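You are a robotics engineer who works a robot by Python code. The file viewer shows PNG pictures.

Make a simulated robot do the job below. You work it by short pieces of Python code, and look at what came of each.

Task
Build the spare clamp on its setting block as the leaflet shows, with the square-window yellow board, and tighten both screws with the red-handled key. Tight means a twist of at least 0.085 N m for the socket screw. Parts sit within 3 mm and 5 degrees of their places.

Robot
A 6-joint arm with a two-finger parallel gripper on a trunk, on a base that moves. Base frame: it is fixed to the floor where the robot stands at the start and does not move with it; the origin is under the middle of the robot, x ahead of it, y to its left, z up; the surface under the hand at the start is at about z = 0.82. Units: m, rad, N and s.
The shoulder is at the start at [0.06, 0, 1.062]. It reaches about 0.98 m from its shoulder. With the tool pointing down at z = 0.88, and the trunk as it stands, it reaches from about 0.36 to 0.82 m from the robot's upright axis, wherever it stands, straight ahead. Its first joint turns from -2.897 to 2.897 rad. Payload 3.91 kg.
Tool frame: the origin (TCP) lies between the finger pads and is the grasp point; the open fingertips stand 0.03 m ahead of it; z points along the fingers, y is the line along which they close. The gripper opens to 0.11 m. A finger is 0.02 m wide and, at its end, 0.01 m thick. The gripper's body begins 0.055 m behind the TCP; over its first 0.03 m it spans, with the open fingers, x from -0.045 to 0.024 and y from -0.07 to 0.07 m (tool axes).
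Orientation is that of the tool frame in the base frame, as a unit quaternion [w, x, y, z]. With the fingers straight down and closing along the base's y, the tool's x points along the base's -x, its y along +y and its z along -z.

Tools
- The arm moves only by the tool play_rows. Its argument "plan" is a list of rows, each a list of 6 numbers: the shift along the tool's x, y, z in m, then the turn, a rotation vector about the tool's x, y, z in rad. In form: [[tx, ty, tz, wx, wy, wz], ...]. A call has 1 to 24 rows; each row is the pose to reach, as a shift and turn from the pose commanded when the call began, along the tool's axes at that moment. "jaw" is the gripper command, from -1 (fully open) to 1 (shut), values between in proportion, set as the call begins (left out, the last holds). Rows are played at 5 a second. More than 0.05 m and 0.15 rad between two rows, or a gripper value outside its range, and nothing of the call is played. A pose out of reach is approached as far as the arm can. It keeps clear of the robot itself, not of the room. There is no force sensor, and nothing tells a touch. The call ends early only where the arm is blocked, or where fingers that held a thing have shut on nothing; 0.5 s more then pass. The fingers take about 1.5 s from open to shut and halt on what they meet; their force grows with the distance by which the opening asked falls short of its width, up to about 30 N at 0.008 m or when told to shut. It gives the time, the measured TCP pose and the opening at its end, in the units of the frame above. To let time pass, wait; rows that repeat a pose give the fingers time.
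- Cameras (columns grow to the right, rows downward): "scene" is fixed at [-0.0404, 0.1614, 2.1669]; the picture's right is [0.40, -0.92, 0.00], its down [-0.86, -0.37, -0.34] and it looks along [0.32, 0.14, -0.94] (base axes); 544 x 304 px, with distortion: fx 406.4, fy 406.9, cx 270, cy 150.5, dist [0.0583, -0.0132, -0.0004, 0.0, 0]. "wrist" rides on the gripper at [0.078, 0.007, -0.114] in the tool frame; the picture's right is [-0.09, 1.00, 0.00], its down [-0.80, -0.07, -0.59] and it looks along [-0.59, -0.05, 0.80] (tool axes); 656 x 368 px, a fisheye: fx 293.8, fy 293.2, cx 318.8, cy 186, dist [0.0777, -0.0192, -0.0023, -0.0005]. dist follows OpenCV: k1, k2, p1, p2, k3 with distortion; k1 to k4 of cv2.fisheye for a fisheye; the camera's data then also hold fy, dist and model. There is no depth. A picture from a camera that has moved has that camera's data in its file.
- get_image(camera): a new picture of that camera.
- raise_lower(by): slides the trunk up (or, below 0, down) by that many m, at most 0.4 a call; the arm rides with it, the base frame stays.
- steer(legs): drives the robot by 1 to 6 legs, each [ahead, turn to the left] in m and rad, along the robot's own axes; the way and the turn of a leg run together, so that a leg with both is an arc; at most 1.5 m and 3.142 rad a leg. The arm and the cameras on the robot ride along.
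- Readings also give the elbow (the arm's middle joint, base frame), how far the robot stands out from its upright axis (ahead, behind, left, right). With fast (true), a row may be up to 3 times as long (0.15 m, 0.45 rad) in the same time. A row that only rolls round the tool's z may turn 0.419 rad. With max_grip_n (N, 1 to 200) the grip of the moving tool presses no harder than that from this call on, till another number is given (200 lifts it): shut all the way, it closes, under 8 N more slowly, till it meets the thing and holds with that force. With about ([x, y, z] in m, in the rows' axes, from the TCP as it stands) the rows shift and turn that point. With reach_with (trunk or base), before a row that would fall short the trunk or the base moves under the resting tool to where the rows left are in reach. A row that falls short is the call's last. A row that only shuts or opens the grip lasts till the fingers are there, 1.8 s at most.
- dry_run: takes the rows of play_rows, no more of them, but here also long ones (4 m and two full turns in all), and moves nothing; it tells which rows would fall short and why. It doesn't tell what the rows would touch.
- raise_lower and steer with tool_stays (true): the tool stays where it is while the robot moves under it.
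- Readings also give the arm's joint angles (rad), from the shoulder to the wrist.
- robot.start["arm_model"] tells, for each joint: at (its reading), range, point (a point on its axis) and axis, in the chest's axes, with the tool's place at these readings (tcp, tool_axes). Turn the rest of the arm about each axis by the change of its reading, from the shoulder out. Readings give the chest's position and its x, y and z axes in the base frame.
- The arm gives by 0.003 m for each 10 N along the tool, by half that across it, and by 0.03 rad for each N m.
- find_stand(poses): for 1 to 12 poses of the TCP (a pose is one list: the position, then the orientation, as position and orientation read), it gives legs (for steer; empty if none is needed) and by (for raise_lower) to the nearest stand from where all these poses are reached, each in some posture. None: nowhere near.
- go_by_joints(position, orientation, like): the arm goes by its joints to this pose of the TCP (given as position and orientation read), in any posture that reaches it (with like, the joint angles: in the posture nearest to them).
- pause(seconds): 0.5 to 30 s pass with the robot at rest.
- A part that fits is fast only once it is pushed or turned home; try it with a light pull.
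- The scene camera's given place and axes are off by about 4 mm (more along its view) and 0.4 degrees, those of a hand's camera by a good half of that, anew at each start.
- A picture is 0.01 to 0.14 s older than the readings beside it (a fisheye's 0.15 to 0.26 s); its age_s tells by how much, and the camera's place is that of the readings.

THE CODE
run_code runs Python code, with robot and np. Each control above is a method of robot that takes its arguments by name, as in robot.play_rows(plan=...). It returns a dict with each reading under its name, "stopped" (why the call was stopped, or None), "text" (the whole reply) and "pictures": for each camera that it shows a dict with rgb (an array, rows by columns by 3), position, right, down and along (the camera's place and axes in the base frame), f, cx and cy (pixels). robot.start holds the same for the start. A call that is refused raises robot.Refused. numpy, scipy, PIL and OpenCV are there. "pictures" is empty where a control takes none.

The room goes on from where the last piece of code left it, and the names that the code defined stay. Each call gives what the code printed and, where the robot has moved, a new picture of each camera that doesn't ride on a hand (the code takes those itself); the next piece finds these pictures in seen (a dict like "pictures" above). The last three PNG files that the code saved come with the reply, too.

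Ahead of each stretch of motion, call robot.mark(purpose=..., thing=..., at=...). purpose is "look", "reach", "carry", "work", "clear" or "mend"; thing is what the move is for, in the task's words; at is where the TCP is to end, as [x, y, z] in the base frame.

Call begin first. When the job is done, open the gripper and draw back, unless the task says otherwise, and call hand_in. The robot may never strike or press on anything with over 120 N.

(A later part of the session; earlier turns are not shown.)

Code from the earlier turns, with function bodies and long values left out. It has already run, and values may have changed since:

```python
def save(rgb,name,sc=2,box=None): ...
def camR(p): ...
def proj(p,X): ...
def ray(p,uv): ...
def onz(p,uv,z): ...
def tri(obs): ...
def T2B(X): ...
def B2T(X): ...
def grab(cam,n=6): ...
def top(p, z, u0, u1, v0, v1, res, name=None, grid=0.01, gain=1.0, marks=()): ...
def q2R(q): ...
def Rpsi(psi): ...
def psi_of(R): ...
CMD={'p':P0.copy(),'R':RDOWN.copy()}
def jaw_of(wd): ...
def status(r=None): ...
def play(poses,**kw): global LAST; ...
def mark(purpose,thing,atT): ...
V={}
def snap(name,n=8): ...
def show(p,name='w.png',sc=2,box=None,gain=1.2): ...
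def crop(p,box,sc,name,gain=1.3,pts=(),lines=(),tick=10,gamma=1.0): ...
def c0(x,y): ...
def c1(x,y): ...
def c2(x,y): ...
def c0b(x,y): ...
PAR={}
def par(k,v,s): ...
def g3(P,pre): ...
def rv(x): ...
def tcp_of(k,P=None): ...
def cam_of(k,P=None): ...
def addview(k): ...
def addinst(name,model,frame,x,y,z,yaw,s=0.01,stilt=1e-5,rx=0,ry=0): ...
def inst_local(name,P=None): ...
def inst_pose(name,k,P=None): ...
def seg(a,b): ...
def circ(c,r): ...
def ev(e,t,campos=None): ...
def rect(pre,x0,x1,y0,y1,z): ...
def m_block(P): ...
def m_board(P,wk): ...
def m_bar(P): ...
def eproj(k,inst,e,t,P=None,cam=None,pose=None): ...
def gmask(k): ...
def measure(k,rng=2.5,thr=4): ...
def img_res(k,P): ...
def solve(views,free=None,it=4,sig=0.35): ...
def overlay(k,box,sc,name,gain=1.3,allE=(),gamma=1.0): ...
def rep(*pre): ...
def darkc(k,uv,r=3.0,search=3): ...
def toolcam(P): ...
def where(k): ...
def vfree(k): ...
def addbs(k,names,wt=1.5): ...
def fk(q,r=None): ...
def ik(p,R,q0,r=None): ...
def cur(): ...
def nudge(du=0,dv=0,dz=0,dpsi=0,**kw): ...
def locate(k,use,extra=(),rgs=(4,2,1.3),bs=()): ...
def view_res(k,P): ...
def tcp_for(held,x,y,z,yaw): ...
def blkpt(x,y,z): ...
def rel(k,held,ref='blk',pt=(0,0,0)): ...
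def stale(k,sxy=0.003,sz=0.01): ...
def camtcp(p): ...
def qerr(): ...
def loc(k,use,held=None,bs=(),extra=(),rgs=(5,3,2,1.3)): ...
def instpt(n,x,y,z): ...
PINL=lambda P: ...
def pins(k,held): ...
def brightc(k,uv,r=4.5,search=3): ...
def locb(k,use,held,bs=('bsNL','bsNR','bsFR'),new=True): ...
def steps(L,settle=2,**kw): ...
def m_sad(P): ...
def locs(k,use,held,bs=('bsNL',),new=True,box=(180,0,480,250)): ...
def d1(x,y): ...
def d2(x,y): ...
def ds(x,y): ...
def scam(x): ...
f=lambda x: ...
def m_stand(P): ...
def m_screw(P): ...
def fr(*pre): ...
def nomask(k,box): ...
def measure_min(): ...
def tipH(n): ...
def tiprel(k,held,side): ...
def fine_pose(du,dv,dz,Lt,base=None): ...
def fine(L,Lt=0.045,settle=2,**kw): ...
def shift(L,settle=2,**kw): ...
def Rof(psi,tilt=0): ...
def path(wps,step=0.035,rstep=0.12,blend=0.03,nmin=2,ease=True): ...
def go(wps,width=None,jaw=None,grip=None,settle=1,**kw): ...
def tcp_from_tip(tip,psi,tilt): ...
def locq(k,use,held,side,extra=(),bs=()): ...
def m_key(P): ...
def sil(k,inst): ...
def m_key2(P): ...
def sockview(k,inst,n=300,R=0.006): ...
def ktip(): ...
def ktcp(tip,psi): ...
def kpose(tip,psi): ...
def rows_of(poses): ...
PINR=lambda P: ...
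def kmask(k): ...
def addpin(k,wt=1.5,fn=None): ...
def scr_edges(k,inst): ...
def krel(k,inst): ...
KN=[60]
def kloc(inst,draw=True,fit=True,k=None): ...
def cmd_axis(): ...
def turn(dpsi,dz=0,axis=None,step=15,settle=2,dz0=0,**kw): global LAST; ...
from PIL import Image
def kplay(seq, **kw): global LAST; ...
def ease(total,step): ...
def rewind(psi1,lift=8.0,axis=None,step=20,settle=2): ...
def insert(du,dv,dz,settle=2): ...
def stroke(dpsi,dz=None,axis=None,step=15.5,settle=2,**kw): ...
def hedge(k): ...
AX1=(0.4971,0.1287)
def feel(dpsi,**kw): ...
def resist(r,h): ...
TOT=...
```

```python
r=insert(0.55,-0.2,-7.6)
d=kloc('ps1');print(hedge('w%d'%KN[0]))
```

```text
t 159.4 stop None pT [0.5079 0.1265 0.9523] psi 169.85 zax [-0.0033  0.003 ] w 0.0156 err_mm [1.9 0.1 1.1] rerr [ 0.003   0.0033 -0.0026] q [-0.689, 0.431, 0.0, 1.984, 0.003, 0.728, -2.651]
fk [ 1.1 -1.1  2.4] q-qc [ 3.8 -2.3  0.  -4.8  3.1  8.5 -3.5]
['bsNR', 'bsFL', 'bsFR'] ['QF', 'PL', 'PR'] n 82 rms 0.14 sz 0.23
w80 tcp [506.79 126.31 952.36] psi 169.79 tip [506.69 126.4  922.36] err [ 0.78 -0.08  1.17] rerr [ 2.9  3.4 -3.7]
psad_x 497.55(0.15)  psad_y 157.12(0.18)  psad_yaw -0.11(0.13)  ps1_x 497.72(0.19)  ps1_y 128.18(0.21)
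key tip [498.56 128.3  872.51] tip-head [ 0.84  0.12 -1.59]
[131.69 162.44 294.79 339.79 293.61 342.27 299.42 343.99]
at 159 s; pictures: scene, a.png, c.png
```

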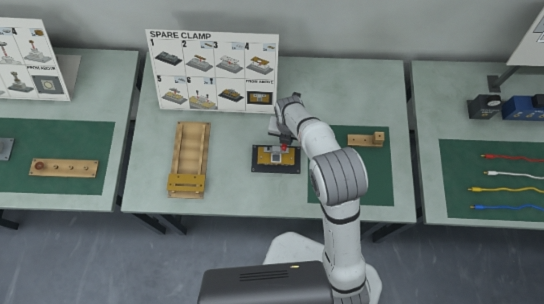

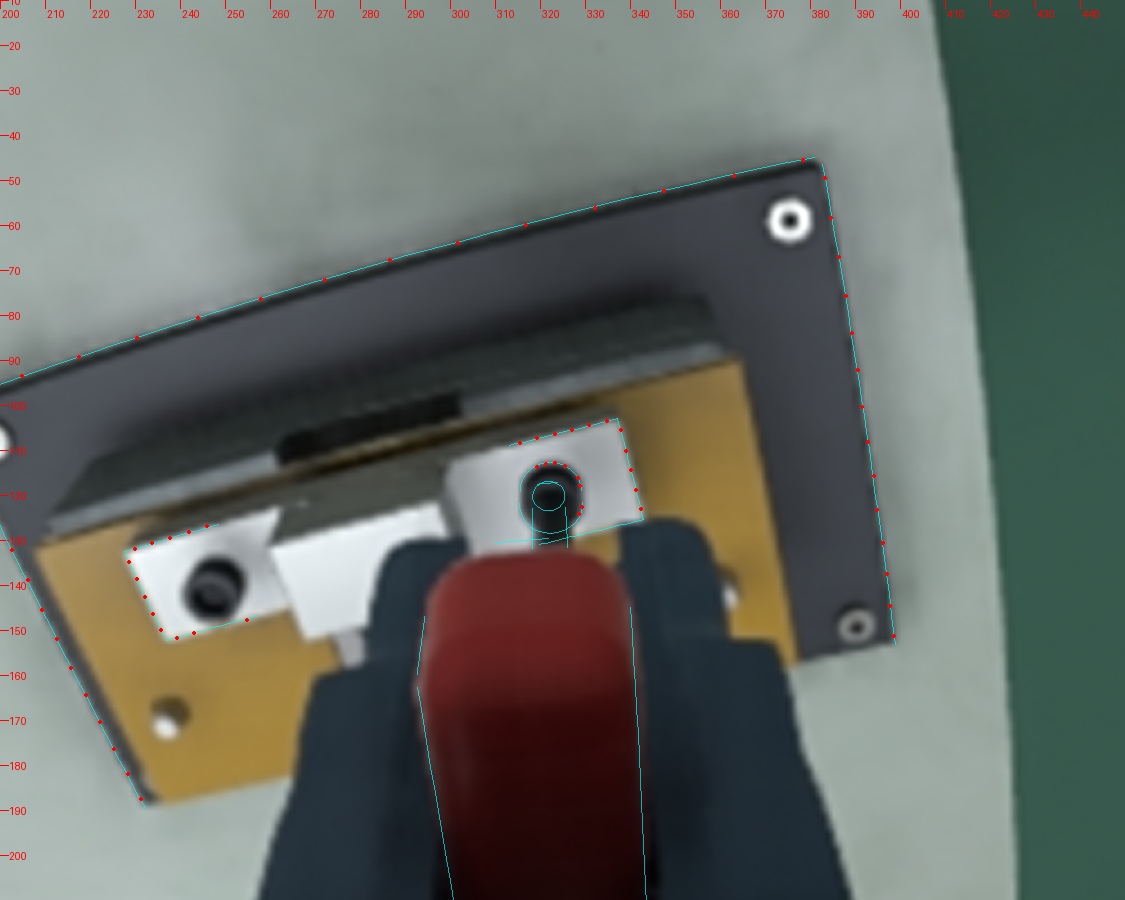

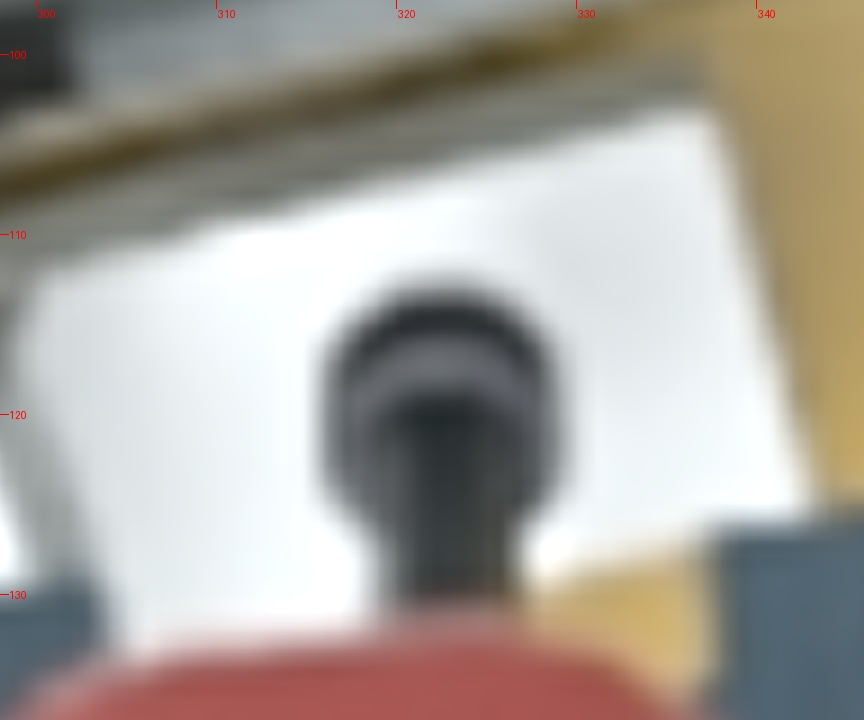

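```python
for i,dp in enumerate((-60,-40,-40,-40,-40,-40,-40)):
    r,h=feel(dp,axis=AX1);TOT-=dp
    if resist(r,h):print('RESIST');break
print(TOT)
PAR['ps1_z']=max(0.8732,0.87738-(TOT-20)/360e3)
d=kloc('ps1')
```

```text
t 161.7 stop None pT [0.5014 0.1204 0.9531] psi 110.19 zax [ 0.0042 -0.0043] w 0.0156 err_mm [ 1.3 -0.2  2.1] rerr [-0.0043 -0.0042  0.0033] q [-0.684, 0.414, 0.0, 2.014, -0.005, 0.71, -1.609]
fk [ 0.3 -1.2  2.4] q-qc [ 1.1 -5.9  0.   1.1 -5.   1.1 -0.9]
   w81 [132.05 167.96 295.65 340.08 294.32 342.44 299.52 343.24]
t 163.4 stop None pT [0.4939 0.1196 0.9522] psi 70.22 zax [-0.0026  0.001 ] w 0.0156 err_mm [-0.2 -0.9  1.3] rerr [0.001  0.0026 0.0039] q [-0.686, 0.405, 0.0, 2.032, 0.003, 0.705, -0.918]
fk [-0.4 -1.2  1.8] q-qc [  3.2  -4.5   0.    0.9   3.1   4.  -12.1]
   w82 [132.32 164.08 295.54 340.14 294.25 342.95 299.01 344.18]
t 165.2 stop None pT [0.4908 0.1235 0.9528] psi 30.19 zax [ 0.0021 -0.0018] w 0.0156 err_mm [ 1.2 -0.8  2. ] rerr [-0.0018 -0.0021  0.0034] q [-0.698, 0.4, 0.0, 2.04, -0.002, 0.702, -0.202]
fk [ 0.3 -1.1  2.1] q-qc [ 1.9 -3.7  0.  -1.5 -2.   5.6 -4.8]
   w83 [132.27 164.77 295.22 340.13 294.35 342.53 299.34 343.97]
t 166.9 stop None pT [0.4877 0.1302 0.9526] psi -9.81 zax [0.0011 0.0039] w 0.0156 err_mm [-0.8  0.   1.9] rerr [ 0.0039 -0.0011  0.0034] q [-0.709, 0.4, 0.0, 2.04, 0.002, 0.698, 0.506]
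fk [ 0.3 -1.6  2.1] q-qc [ 4.2 -5.7  0.   1.9  2.3  0.2 -8.7]
   w84 [132.25 165.17 295.42 340.09 294.08 342.4  299.97 344.2 ]
t 168.7 stop None pT [0.4919 0.1351 0.9516] psi -49.64 zax [-0.0002 -0.0072] w 0.0156 err_mm [ 0.4 -0.2  1. ] rerr [-0.0072  0.0003  0.0063] q [-0.721, 0.41, 0.0, 2.025, -0.009, 0.707, 1.223]
fk [-0.3 -1.5  1.8] q-qc [ 0.3 -4.6  0.   1.3 -9.   3.6  2.5]
   w85 [132.1  164.99 295.07 339.64 293.69 342.05 299.54 343.61]
t 170.5 stop None pT [0.4984 0.1367 0.9514] psi -89.80 zax [0.0033 0.0023] w 0.0156 err_mm [ 1.3 -0.7  0.9] rerr [ 0.0023 -0.0033  0.0035] q [-0.719, 0.421, 0.0, 2.007, 0.0, 0.712, 1.913]
fk [-0.3 -1.1  1.5] q-qc [ 2.  -4.4  0.   2.3 -0.   0.6 -5.5]
   w86 [132.02 164.35 294.73 339.41 293.24 341.44 298.82 343.01]
t 172.1 stop None pT [0.5044 0.1341 0.952 ] psi -129.22 zax [-0.0019 -0.0005] w 0.0156 err_mm [ 1.7 -1.3  1.7] rerr [-0.0005  0.0019  0.0136] q [-0.71, 0.433, 0.0, 1.986, -0.002, 0.724, 2.595]
fk [ 1.1 -1.5  1.7] q-qc [  3.1  -1.5   0.   -3.8  -1.9   6.7 -13.8]
   w87 [132.27 167.86 293.58 339.13 292.5  341.05 298.6  343.14]
RESIST
1500
['bsNL', 'bsFR'] ['QF', 'PL', 'PR'] n 61 rms 0.11 sz 0.24
w88 tcp [503.51 135.25 951.73] psi -126.72 tip [503.47 135.22 921.73] err [ 0.82 -0.12  1.38] rerr [-0.8  1.4 57.2]
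psad_x 498.05(0.15)  psad_y 156.60(0.18)  psad_yaw -0.63(0.12)  ps1_x 497.68(0.18)  ps1_y 127.47(0.21)
key tip [498.28 128.84 871.86] tip-head [ 0.59  1.37 -1.4 ]
at 172 s; pictures: scene, a.png, c.png
```

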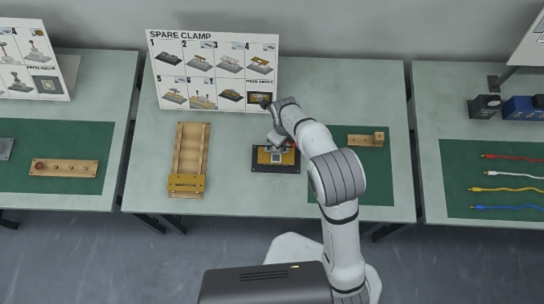

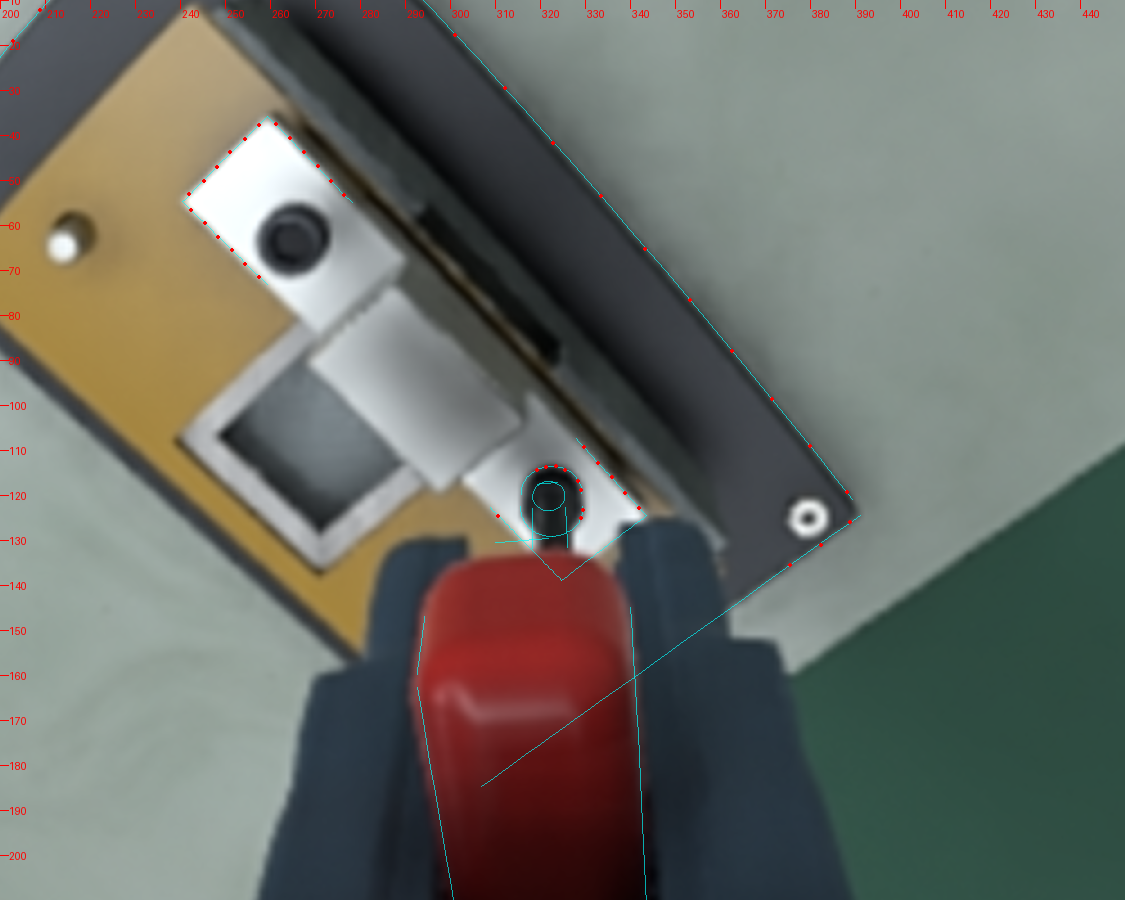

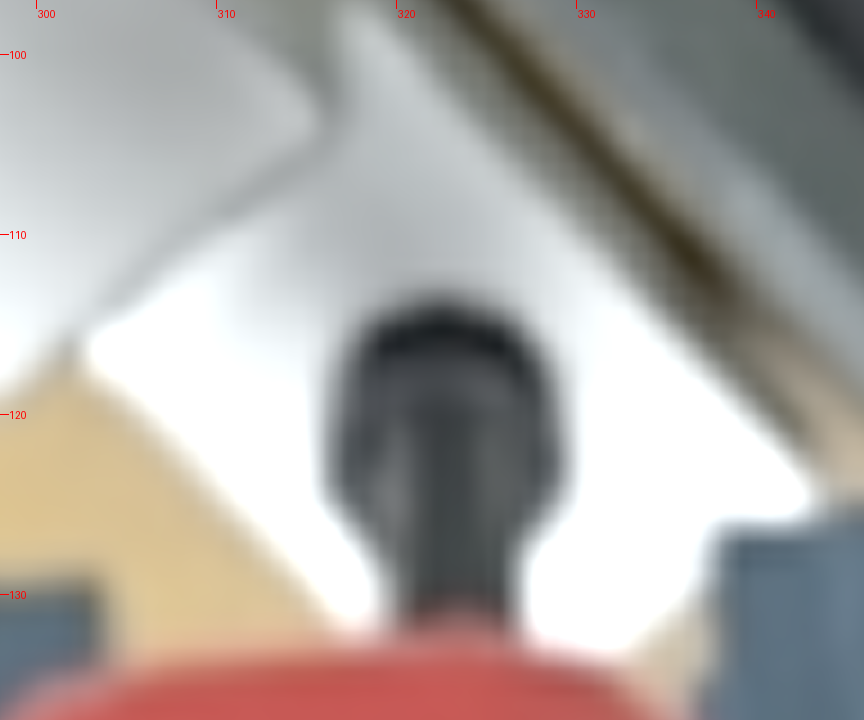

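```python
for k in ('w74','w78','w80','w88'):
    print('--',k);d=kloc('ps2',draw=False,k=k)
sockview('w88','ps2')
```

```text
-- w74
['bsNR', 'bsFL'] ['QN', 'PL', 'PR'] n 81 rms 0.17 sz 0.17
w74 tcp [488.85 130.73 952.92] psi -14.71 tip [488.95 130.76 922.92] err [ 0.15 -0.22  1.3 ] rerr [ 1.  -3.5  5. ]
psad_x 497.25(0.13)  psad_y 156.97(0.16)  psad_yaw -0.10(0.13)  ps2_x 498.35(0.18)  ps2_y 184.59(0.17)
key tip [496.92 128.43 873.06] tip-head [ -1.43 -56.16  -4.25]
-- w78
['bsNL', 'bsFR'] ['QF', 'PL', 'PR'] n 77 rms 0.09 sz 0.23
w78 tcp [503.18 135.27 952.8 ] psi -133.08 tip [503.35 135.36 922.8 ] err [-0.07  0.42  1.52] rerr [ 3.  -5.7 33.4]
psad_x 497.39(0.15)  psad_y 156.85(0.18)  psad_yaw -0.05(0.12)  ps2_x 498.55(0.17)  ps2_y 184.21(0.19)
key tip [497.83 129.79 872.88] tip-head [ -0.72 -54.42  -4.43]
-- w80
['bsNR', 'bsFL', 'bsFR'] ['QF', 'PL', 'PR'] n 94 rms 0.19 sz 0.23
w80 tcp [506.77 126.32 952.41] psi 169.80 tip [506.67 126.4  922.41] err [ 0.75 -0.07  1.23] rerr [ 2.8  3.1 -3.5]
psad_x 497.53(0.15)  psad_y 157.14(0.18)  psad_yaw -0.09(0.13)  ps2_x 498.57(0.18)  ps2_y 184.17(0.20)
key tip [498.56 128.3  872.56] tip-head [ -0.01 -55.87  -4.75]
-- w88
['bsNL', 'bsFR'] ['QF', 'PL', 'PR'] n 75 rms 0.12 sz 0.24
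w88 tcp [503.46 135.22 951.89] psi -126.72 tip [503.43 135.2  921.89] err [ 0.77 -0.15  1.54] rerr [-0.7  0.9 57.2]
psad_x 497.99(0.15)  psad_y 156.59(0.18)  psad_yaw -0.63(0.12)  ps2_x 499.15(0.17)  ps2_y 183.62(0.19)
key tip [498.26 128.82 872.02] tip-head [ -0.89 -54.8   -5.29]
at 172 s; pictures: none, as the robot has not moved
```

```python
sv={'w78':(0.49855,0.18421),'w80':(0.49857,0.18417),'w88':(0.49915,0.18362)}
ims=[]
from scipy import ndimage as ndi
def hexang(im,r0=0.0024,r1=0.0034,R=0.006):
    n=im.shape[0];yy,xx=np.mgrid[:n,:n];dx=(xx-n/2)*2*R/n;dy=(yy-n/2)*2*R/n;rr=np.hypot(dx,dy);m=(rr>r0)&(rr<r1)
    th=np.arctan2(-dx,-dy)  # angle from +u (up) toward +v (left)
    z=((im[m].mean()-im[m])*np.exp(6j*th[m])).mean();return np.degrees(np.angle(z))/6,abs(z)
for k,(x,y) in sv.items():
    PAR['ps2_x'],PAR['ps2_y']=x,y;im=sockview(k,'ps2');ims.append(im);print(k,hexang(im))
Image.fromarray(np.hstack(ims).astype(np.uint8)).save('a.png')
```

```text
w78 (np.float64(28.06954528058765), np.float64(3.528467099414068))
w80 (np.float64(10.081755298516136), np.float64(1.105029942372881))
w88 (np.float64(19.17747853829306), np.float64(1.673800964982341))
at 172 s; pictures: a.png
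```

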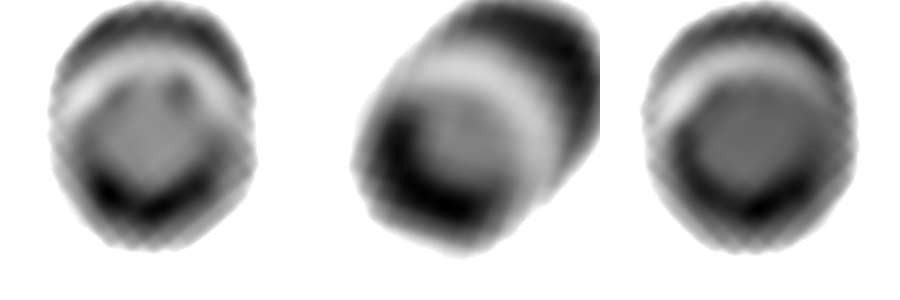

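```python
def hop(psi1,axis,z1,ztop,step=20,settle=3,back=3,**kw):
    a0=cmd_axis();p0=CMD['psi']+back;seq=[(a0+[0,0,0.001],p0),(a0+[0,0,0.005],p0),(a0+[0,0,0.010],p0)]
    a1=seq[-1][0];S=ease(psi1-p0,step)
    if len(S)<9:S=ease(7*step,step)
    sm=lambda x:(lambda t:t*t*(3-2*t))(np.clip(x,0,1))
    for i,s in enumerate(S):
        t=(i+1)/len(S);a=a1.copy();f=sm((t-0.05)/0.85);a[:2]+=(np.array(axis)-a1[:2])*f
        a[2]=a1[2]+(ztop-a1[2])*min(1,t/0.2)+(z1-ztop)*sm((t-0.75)/0.25)
        seq.append((a,p0+(psi1-p0)*s))
    for a,p in seq:print(np.round(a*1000,1),round(p,1),end='; ')
    print()
    return kplay(seq+[seq[-1]]*settle,fast=True,**kw)
PSI_R=CMD['psi'];PS1=(0.49768,0.12747)
mark('work','left-hand socket screw, with the red-handled key',ktcp((0.4991,0.1836,0.875),149.5)[:3])
r=hop(149.0,(0.4982,0.1833),0.9612,0.9700,max_grip_n=25)
d=kloc('ps2');print(hedge('w%d'%KN[0]))
```

```text
[497.1 128.7 951.3] -127.0; [497.1 128.7 955.3] -127.0; [497.1 128.7 960.3] -127.0; [497.1 128.7 963.4] -121.1; [497.1 129.9 966.4] -107.3; [497.2 132.5 969.4] -87.6; [497.3 136.3 970. ] -67.9; [497.3 141.1 970. ] -48.1; [497.5 146.5 970. ] -28.4; [497.6 152.4 970. ] -8.7; [497.7 158.4 970. ] 11.0; [497.8 164.3 970. ] 30.7; [497.9 169.9 970. ] 50.4; [498.  174.8 970. ] 70.1; [498.1 178.8 970. ] 89.9; [498.2 181.7 968.6] 109.6; [498.2 183.2 965.6] 129.3; [498.2 183.3 962.6] 143.1; [498.2 183.3 961.2] 149.0; 
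t 176.6 stop None pT [0.5053 0.1789 0.9615] psi 148.84 zax [0.0009 0.0063] w 0.0149 err_mm [-0.4  0.   0.3] rerr [ 0.0063 -0.0009 -0.0027] q [-0.791, 0.45, 0.0, 1.923, 0.005, 0.764, -2.185]
fk [ 0.6 -0.7  0.1] q-qc [ 3.2 -1.4  0.   2.   5.  -5.  -5.3]
['bsNR', 'bsFL'] ['QF', 'PL', 'PR'] n 73 rms 0.13 sz 0.20
w89 tcp [505.99 178.64 960.36] psi 148.80 tip [506.01 178.81 930.36] err [ 0.34 -0.18 -0.84] rerr [ 5.5 -0.6 -3.5]
psad_x 497.88(0.15)  psad_y 156.89(0.17)  psad_yaw -0.20(0.13)  ps2_x 498.66(0.19)  ps2_y 184.06(0.20)
key tip [499.24 183.58 880.51] tip-head [ 0.57 -0.48  3.2 ]
[131.77 167.32 294.9  340.36 294.38 342.67 299.53 344.  ]
at 177 s; pictures: scene, a.png, c.png
```

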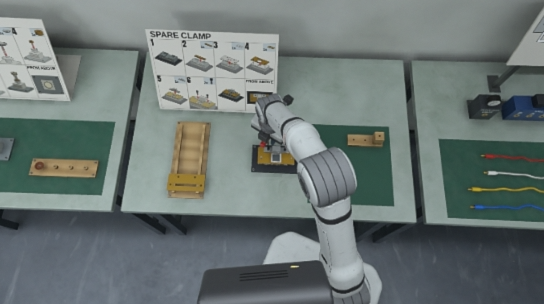

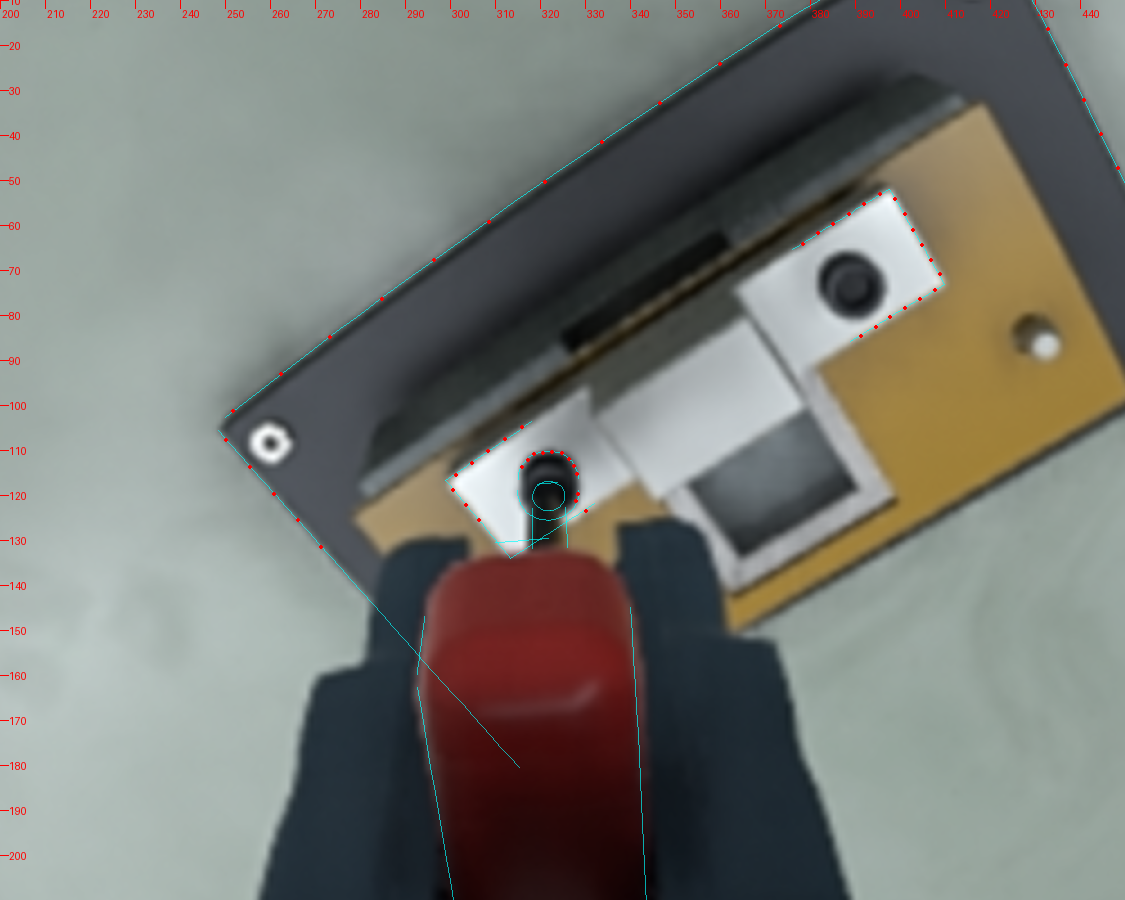

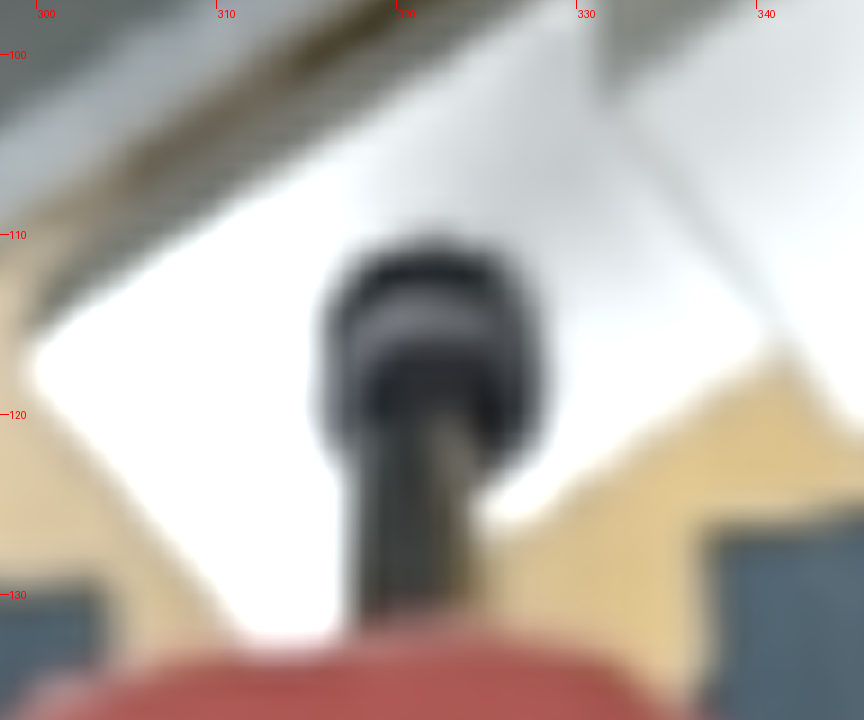

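```python
def cr(k,box,sc,gain=1.3,gamma=0.7):
    im=np.clip(np.asarray(V[k]['rgb'],float)*gain/255,0,1)**gamma*255
    return np.array(Image.fromarray(im.astype(np.uint8)).crop(box).resize(((box[2]-box[0])*sc,(box[3]-box[1])*sc),Image.BICUBIC))
box=(270,100,375,240)
Image.fromarray(np.hstack([cr(k,box,5) for k in('w61','w79','w89')])).save('a.png')
box=(308,104,336,136)
Image.fromarray(np.hstack([cr(k,box,16,1.8) for k in('w61','w79','w89')])).save('c.png')
for k in('w61','w66','w79','w89'):
    g=np.asarray(V[k]['rgb'],float).mean(2)
    print(k,np.round(g[126:129,314:330].mean(0)).astype(int))
g=np.asarray(V['w89']['rgb'],float).mean(2);print(np.round(g[110:128,314:330]).astype(int))
```

```text
w61 [144 147 151 143 105  50  22  21  21  24  31  44  76 103 110 108]
w66 [136 137 139 138 123  94  59  34  25  24  26  32  38  67 104 104]
w79 [133 131 127 121 112  95  68  45  32  27  29  41  51  69  90  96]
w89 [207 211 205 130  54  26  23  22  25  33  57 100 119 121 115 110]
[[195 189 183 174 163 149 126 105  92  94 110 113 119 127 131 135]
 [195 191 182 155 118  84  63  49  41  44  56  65  89 115 132 140]
 [198 193 170 119  66  29  16  16  14  14  17  30  59  94 125 143]
 [200 189 144  81  34  20  27  29  28  24  20  24  42  74 113 143]
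 [200 181 110  50  30  39  49  50  46  41  35  30  35  58  98 142]
 [200 175  94  41  46  54  57  53  49  46  44  37  34  48  90 146]
 [201 175  93  48  51  47  37  32  30  29  29  29  32  41  83 146]
 [202 175  96  51  45  31  21  18  17  18  17  20  27  36  75 142]
 [199 169  95  50  36  19  15  16  15  15  14  13  22  31  71 138]
 [195 161  91  48  31  15  14  15  16  17  14  10  17  28  72 142]
 [196 163  92  47  31  16  15  18  22  24  17   9  16  30  80 155]
 [205 181 106  55  40  26  20  21  30  35  26  14  22  46  98 170]
 [208 195 135  81  49  31  21  21  31  41  39  26  40  78 133 182]
 [208 205 173 111  57  30  21  19  29  42  46  46  81 130 172 182]
 [208 211 201 132  61  29  21  19  27  38  53  87 139 182 192 164]
 [207 211 206 134  60  28  22  20  26  36  71 134 176 185 166 131]
 [207 211 206 132  57  27  22  22  24  33  66 123 147 144 128 113]
 [207 211 206 130  54  26  23  22  25  32  56  97 113 113 110 109]]
at 177 s; pictures: a.png, c.png
```

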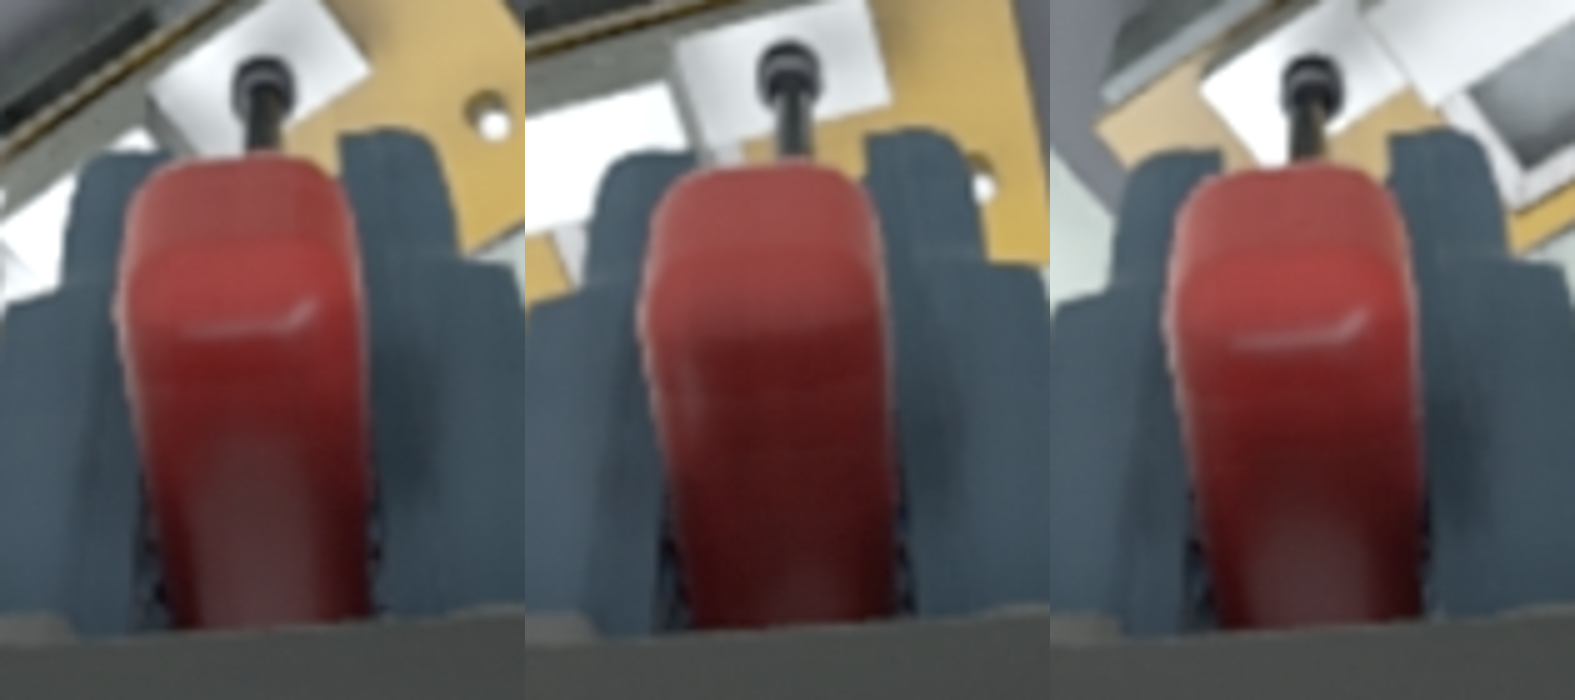

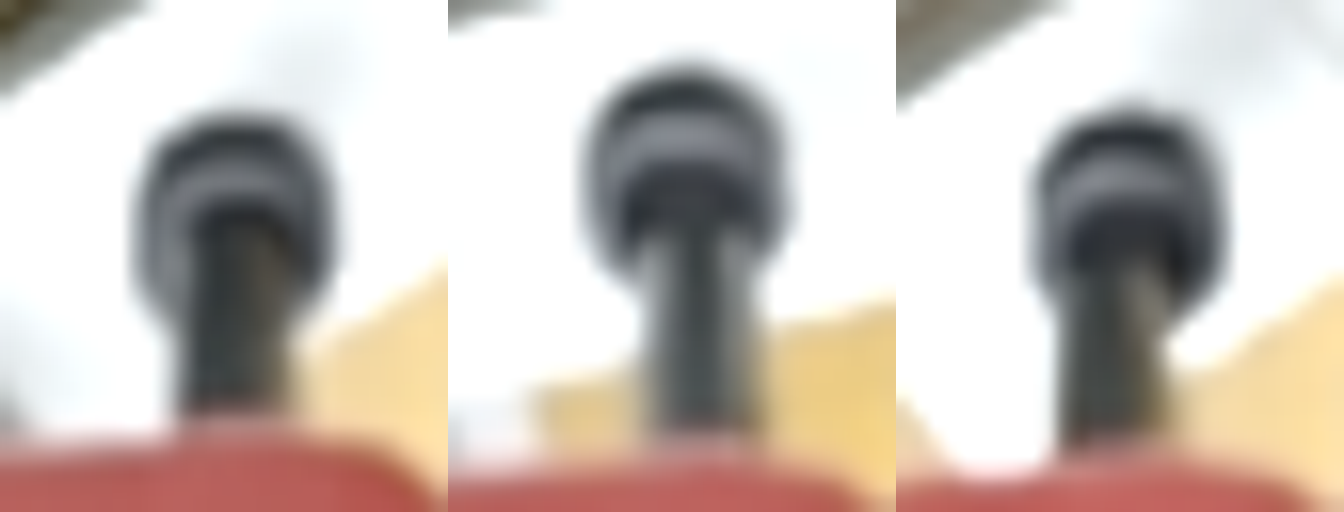

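```python
def settip(x,y,z):
    PAR['H_L']=0.1068;PAR['hk_z']=z+0.1068
    for _ in range(3):
        t=ktip();PAR['hk_ry']-=(x-t[0])/0.1068;PAR['hk_rx']+=(y-t[1])/0.1068
    print('tip',np.round(ktip()*1000,2))
settip(0.0098,-0.00115,-0.0808)
KX=np.array([0.0097,-0.0008,0.0])
krel('w89','ps2');print(cmd_axis())
r=insert(0.45,-1.0,-8.4)
d=kloc('ps2');print(hedge('w%d'%KN[0]))
```

```text
tip [  9.8   -1.15 -80.78]
key tip [498.25 185.15 879.62] tip-head [-0.41  1.08  2.31]
[0.4978 0.1845 0.9612]
t 177.9 stop None pT [0.5076 0.177  0.9563] psi 148.84 zax [0.0071 0.0054] w 0.0149 err_mm [ 1.5 -0.8  3.5] rerr [ 0.0054 -0.0071 -0.0027] q [-0.789, 0.457, 0.0, 1.93, 0.002, 0.747, -2.183]
fk [ 0.2 -1.2  3.4] q-qc [ 3.1 -9.1  0.   4.   2.2 -2.6 -1.4]
['bsNR', 'bsFL', 'bsFR'] ['QF', 'PL', 'PR'] n 64 rms 0.12 sz 0.20
w90 tcp [506.47 177.36 955.32] psi 148.72 tip [506.66 177.5  925.32] err [ 0.37 -0.46  2.52] rerr [ 5.  -6.3 -4.8]
psad_x 497.81(0.15)  psad_y 156.98(0.17)  psad_yaw -0.06(0.12)  ps2_x 498.50(0.55)  ps2_y 184.08(0.40)
key tip [499.21 183.83 874.53] tip-head [ 0.71 -0.26 -2.78]
[131.81 167.27 294.95 340.27 294.28 342.56 299.43 344.02]
at 178 s; pictures: scene, a.png, c.png
```

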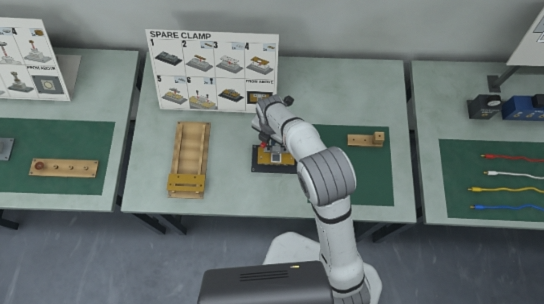

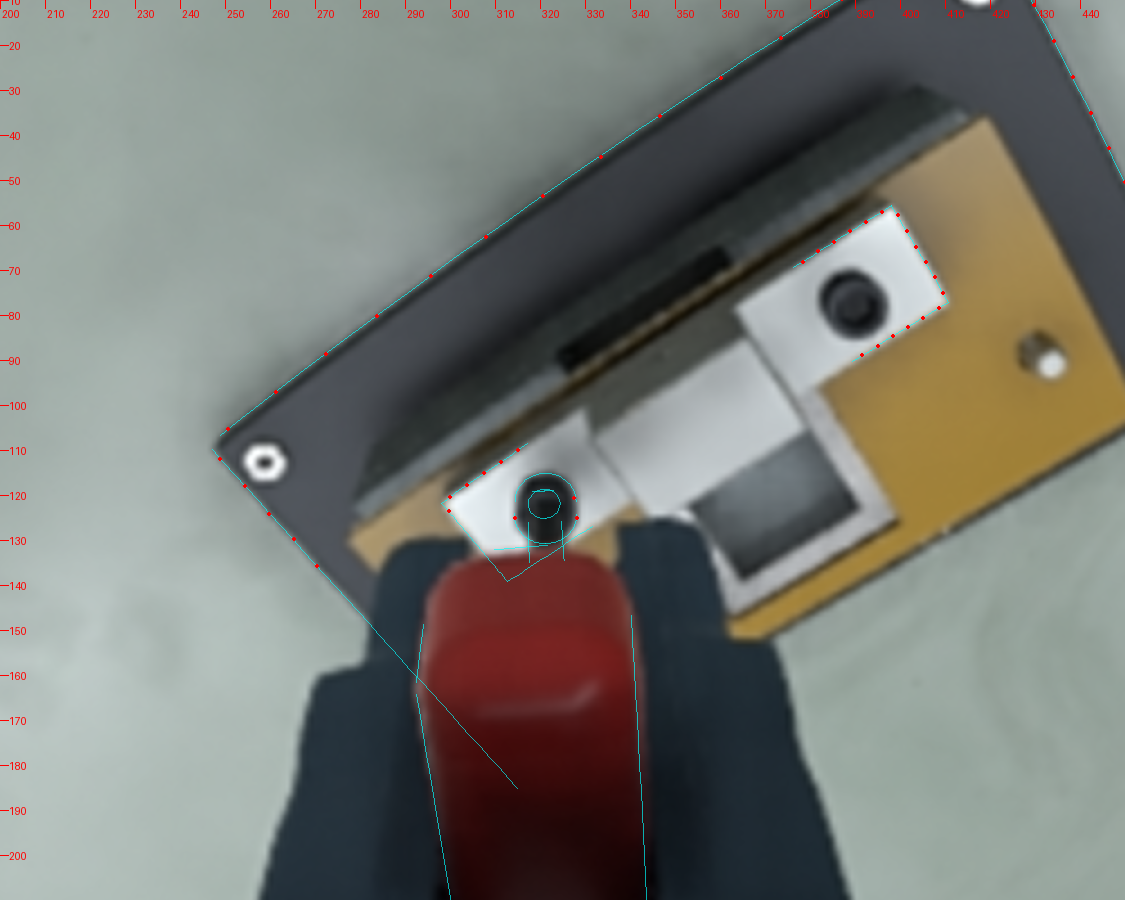

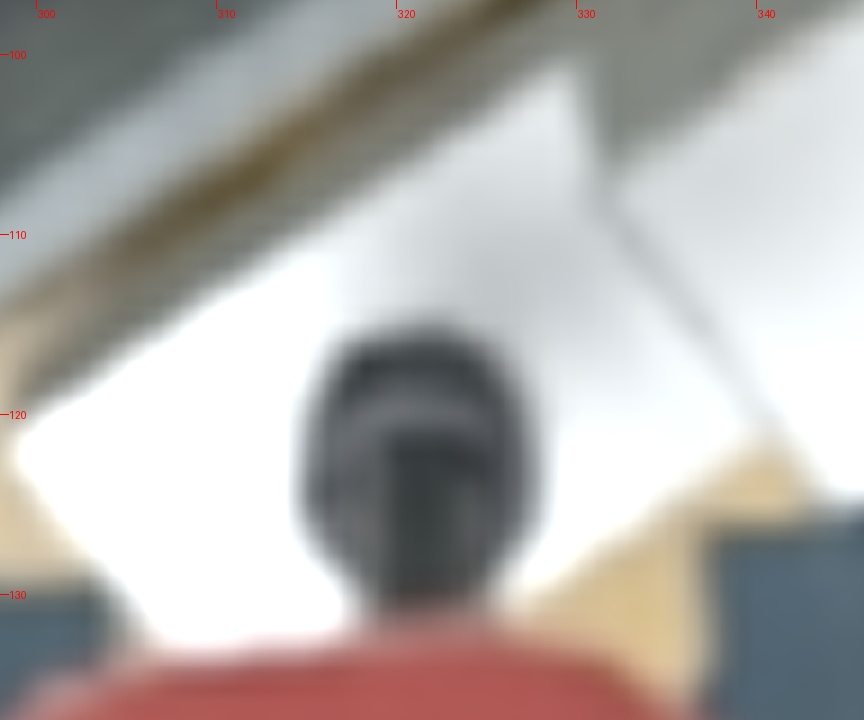

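```python
settip(0.0103,-0.001,-0.0809);KX=np.array([0.0102,-0.0008,0.0])
AX2=(0.4981,0.1841);TOT2=0
r=stroke(-294,axis=AX2);TOT2+=294
PAR['ps2_z']=0.87731-TOT2/360e3*0.95
d=kloc('ps2');print(hedge('w%d'%KN[0]))
```

```text
tip [ 10.3   -1.   -80.87]
t 182.7 stop None pT [0.5086 0.1879 0.9545] psi -144.94 zax [0.0017 0.0022] w 0.0149 err_mm [ 1.7 -1.4  2.5] rerr [ 0.0022 -0.0017  0.0011] q [-0.81, 0.471, 0.0, 1.909, 0.002, 0.759, 2.964]
fk [-0.  -0.9  3.1] q-qc [ 2.1 -6.9  0.   1.3  1.6  3.  -5.1]
['bsNL', 'bsFL', 'bsFR'] ['QF', 'PL'] n 60 rms 0.11 sz 0.32
w91 tcp [507.29 188.84 954.5 ] psi -144.69 tip [507.32 188.94 924.5 ] err [ 0.38 -0.46  2.51] rerr [ 3.4 -1.   5.4]
psad_x 497.83(0.16)  psad_y 156.70(0.19)  psad_yaw -0.05(0.13)  ps2_x 498.70(0.39)  ps2_y 183.81(0.37)
key tip [498.39 183.98 873.6 ] tip-head [-0.31  0.17 -2.94]
[132.11 167.57 294.45 339.87 293.32 342.04 298.87 343.92]
at 183 s; pictures: scene, a.png, c.png
```

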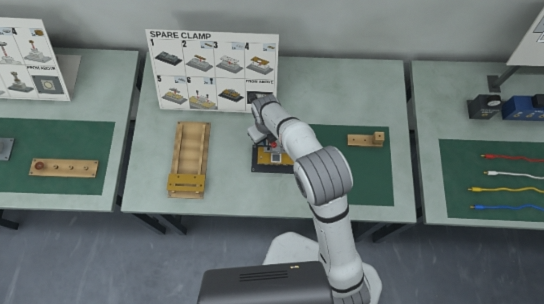

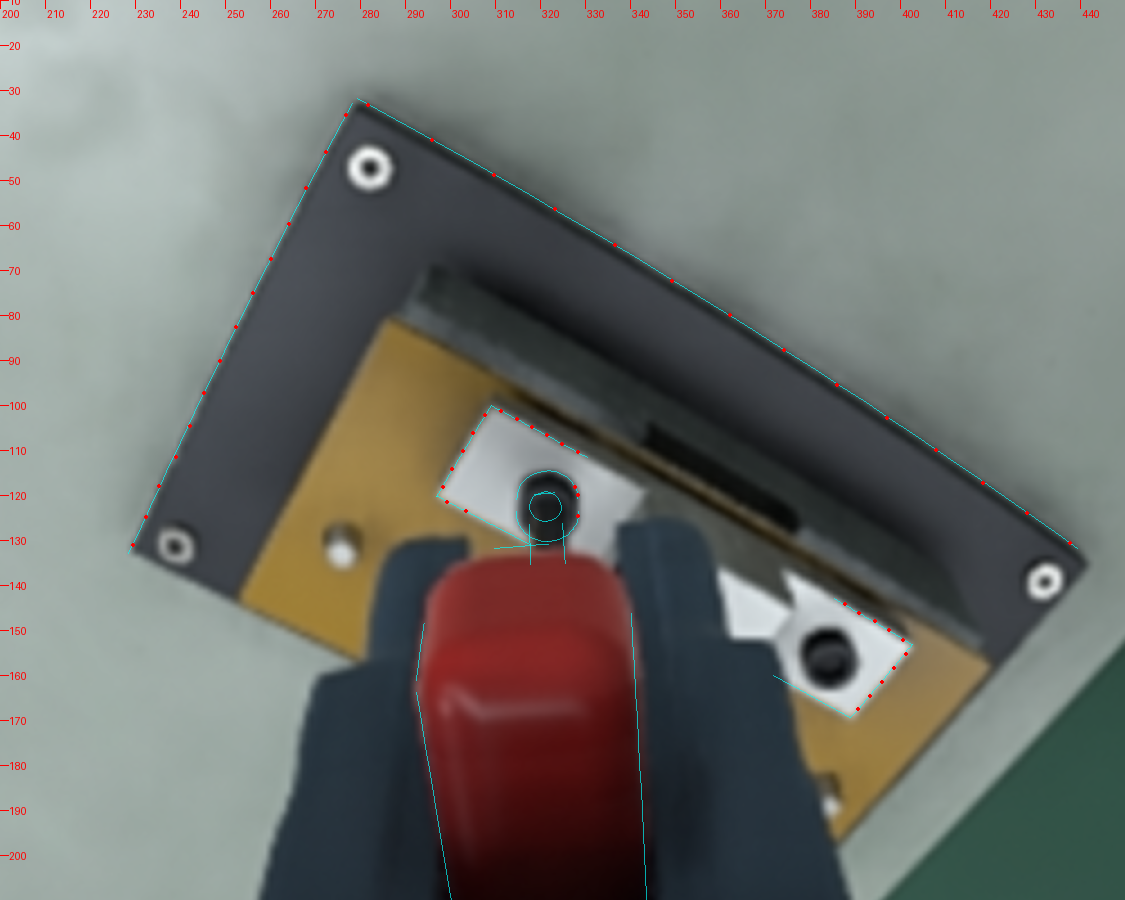

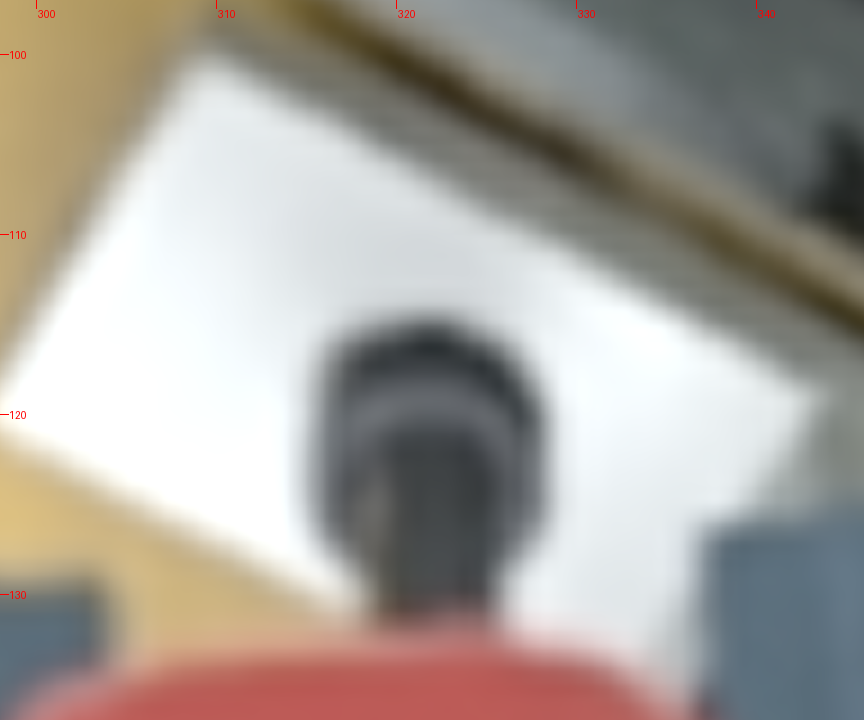

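```python
_km=kmask
def kmask(k):
    L=PAR['H_L'];PAR['H_L']=L-0.003
    try:_km(k)
    finally:PAR['H_L']=L
r=rewind(160.0,lift=8.3,axis=(0.4981,0.1839),settle=3)
d=kloc('ps2');print(hedge('w%d'%KN[0]))
```

```text
t 187.5 stop None pT [0.509  0.1796 0.9596] psi 160.20 zax [ 0.0037 -0.0014] w 0.0149 err_mm [ 1.6 -0.1 -0.7] rerr [-0.0014 -0.0037  0.0036] q [-0.794, 0.456, 0.0, 1.916, -0.003, 0.768, -2.37]
fk [ 0.2 -0.5  0.1] q-qc [ 0.3 -0.6  0.   0.9 -3.  -1.6  1.6]
['bsNR', 'bsFL', 'bsFR'] ['QF', 'PL', 'PR'] n 78 rms 0.11 sz 0.19
w92 tcp [507.49 180.3  959.1 ] psi 160.14 tip [507.58 180.24 929.11] err [ 0.08  0.64 -1.18] rerr [-2.1 -3.   2.5]
psad_x 497.74(0.15)  psad_y 156.56(0.17)  psad_yaw -0.09(0.13)  ps2_x 498.55(0.19)  ps2_y 183.73(0.20)
key tip [498.38 184.57 878.2 ] tip-head [-0.17  0.84  1.66]
[132.16 166.27 294.92 340.21 293.62 342.3  299.08 343.75]
at 188 s; pictures: scene, a.png, c.png
```

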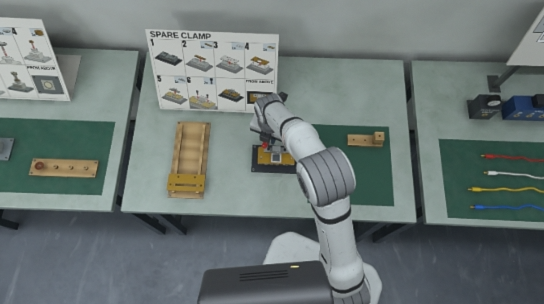

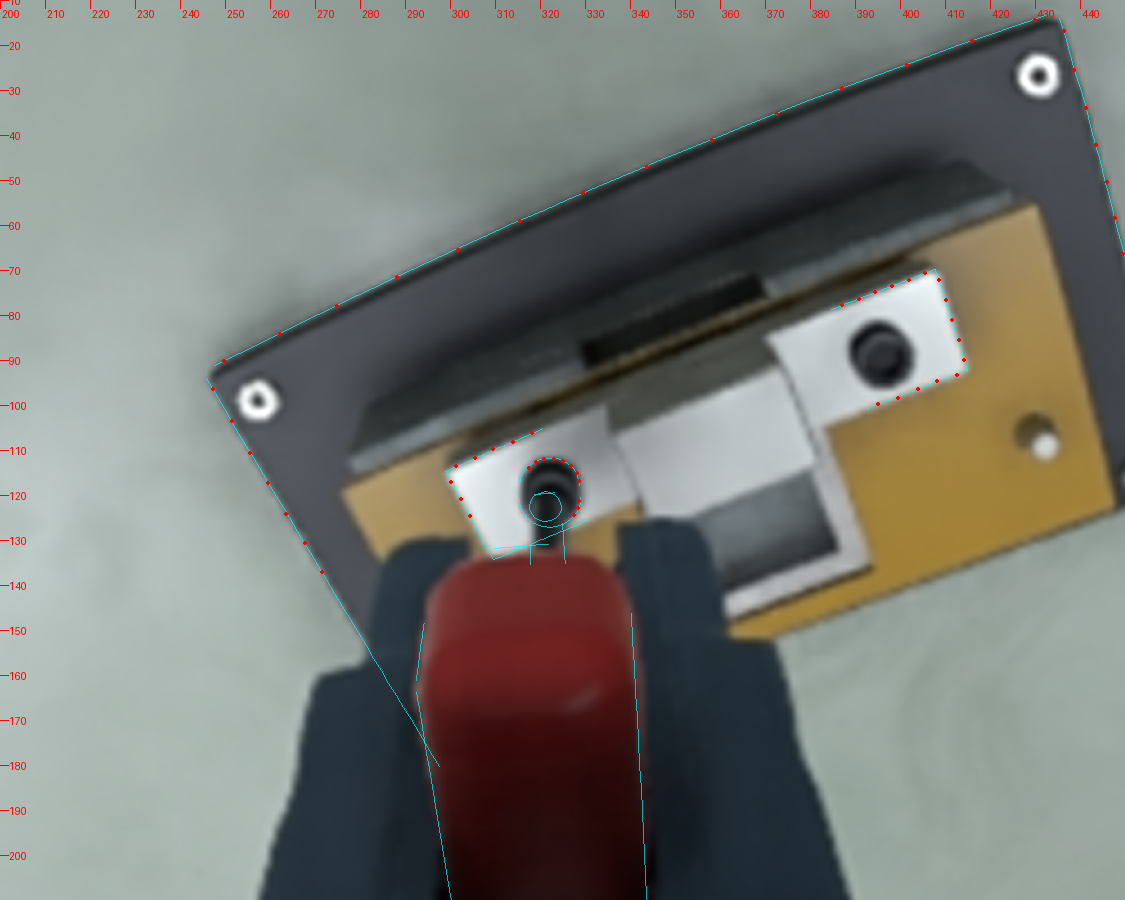

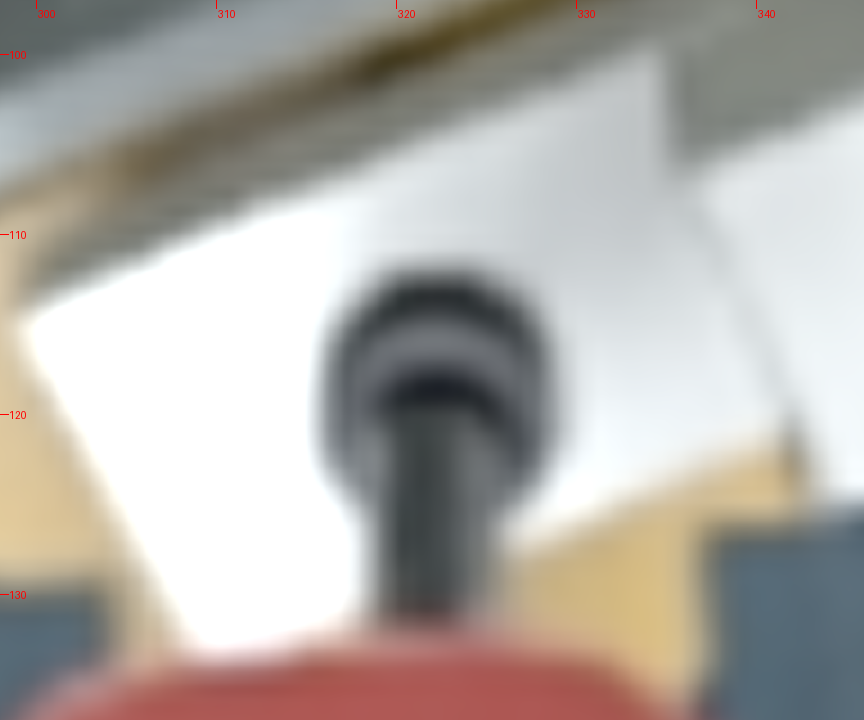

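```python
def kmask(k):
    m=gmask(k);m[126:230,288:348]=1;m[118:131,315:328]=1
def cycle(du,dv,dz,dpsi):
    global TOT2
    r=insert(du,dv,dz);d=kloc('ps2')
    if d[2]>-2.4:print('NOT IN');return False
    r=stroke(dpsi,axis=AX2);TOT2-=dpsi
    PAR['ps2_z']=0.87731-TOT2/360e3*0.95
    d=kloc('ps2');print(hedge('w%d'%KN[0]),TOT2);return True
ok=cycle(0.1,-0.45,-7.3,-300)
```

```text
t 188.8 stop None pT [0.5073 0.1799 0.9544] psi 160.09 zax [ 0.0075 -0.0028] w 0.0149 err_mm [-0.2  0.7  1.4] rerr [-0.0028 -0.0075  0.0016] q [-0.796, 0.463, 0.0, 1.923, -0.007, 0.75, -2.365]
fk [-0.2  0.1  2.1] q-qc [-2.3 -6.1  0.   3.  -6.9 -2.6  7.1]
['bsNR', 'bsFL', 'bsFR'] ['QF', 'PL', 'PR'] n 76 rms 0.12 sz 0.19
w93 tcp [507.05 180.18 954.38] psi 159.96 tip [507.28 180.07 924.39] err [-0.46  0.97  1.4 ] rerr [-3.5 -7.4 -0.7]
psad_x 497.66(0.15)  psad_y 156.64(0.17)  psad_yaw -0.14(0.12)  ps2_x 498.51(0.19)  ps2_y 183.85(0.20)
key tip [498.32 184.37 873.43] tip-head [-0.19  0.52 -3.1 ]
t 193.7 stop None pT [0.5065 0.1904 0.955 ] psi -140.06 zax [-0.0026  0.0036] w 0.0149 err_mm [0.1 0.4 2.8] rerr [ 0.0036  0.0026 -0.0011] q [-0.81, 0.473, 0.0, 1.906, 0.005, 0.763, 2.88]
fk [ 0.4 -1.2  2.8] q-qc [ 3.8 -4.8  0.  -1.6  4.7  6.5 -3.7]
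['bsNL', 'bsFL', 'bsFR'] ['QF', 'PL'] n 64 rms 0.12 sz 0.33
w94 tcp [506.92 189.61 953.67] psi -139.79 tip [506.82 189.76 923.67] err [ 0.5  -0.43  1.52] rerr [4.8 3.3 3.6]
psad_x 497.65(0.17)  psad_y 156.73(0.19)  psad_yaw -0.13(0.14)  ps2_x 498.47(0.19)  ps2_y 183.88(0.22)
key tip [498.14 184.12 872.8 ] tip-head [-0.33  0.24 -2.95]
[132.38 167.79 294.49 339.8  293.24 341.97 298.81 344.12] 594
at 194 s; pictures: scene, a.png, c.png
```

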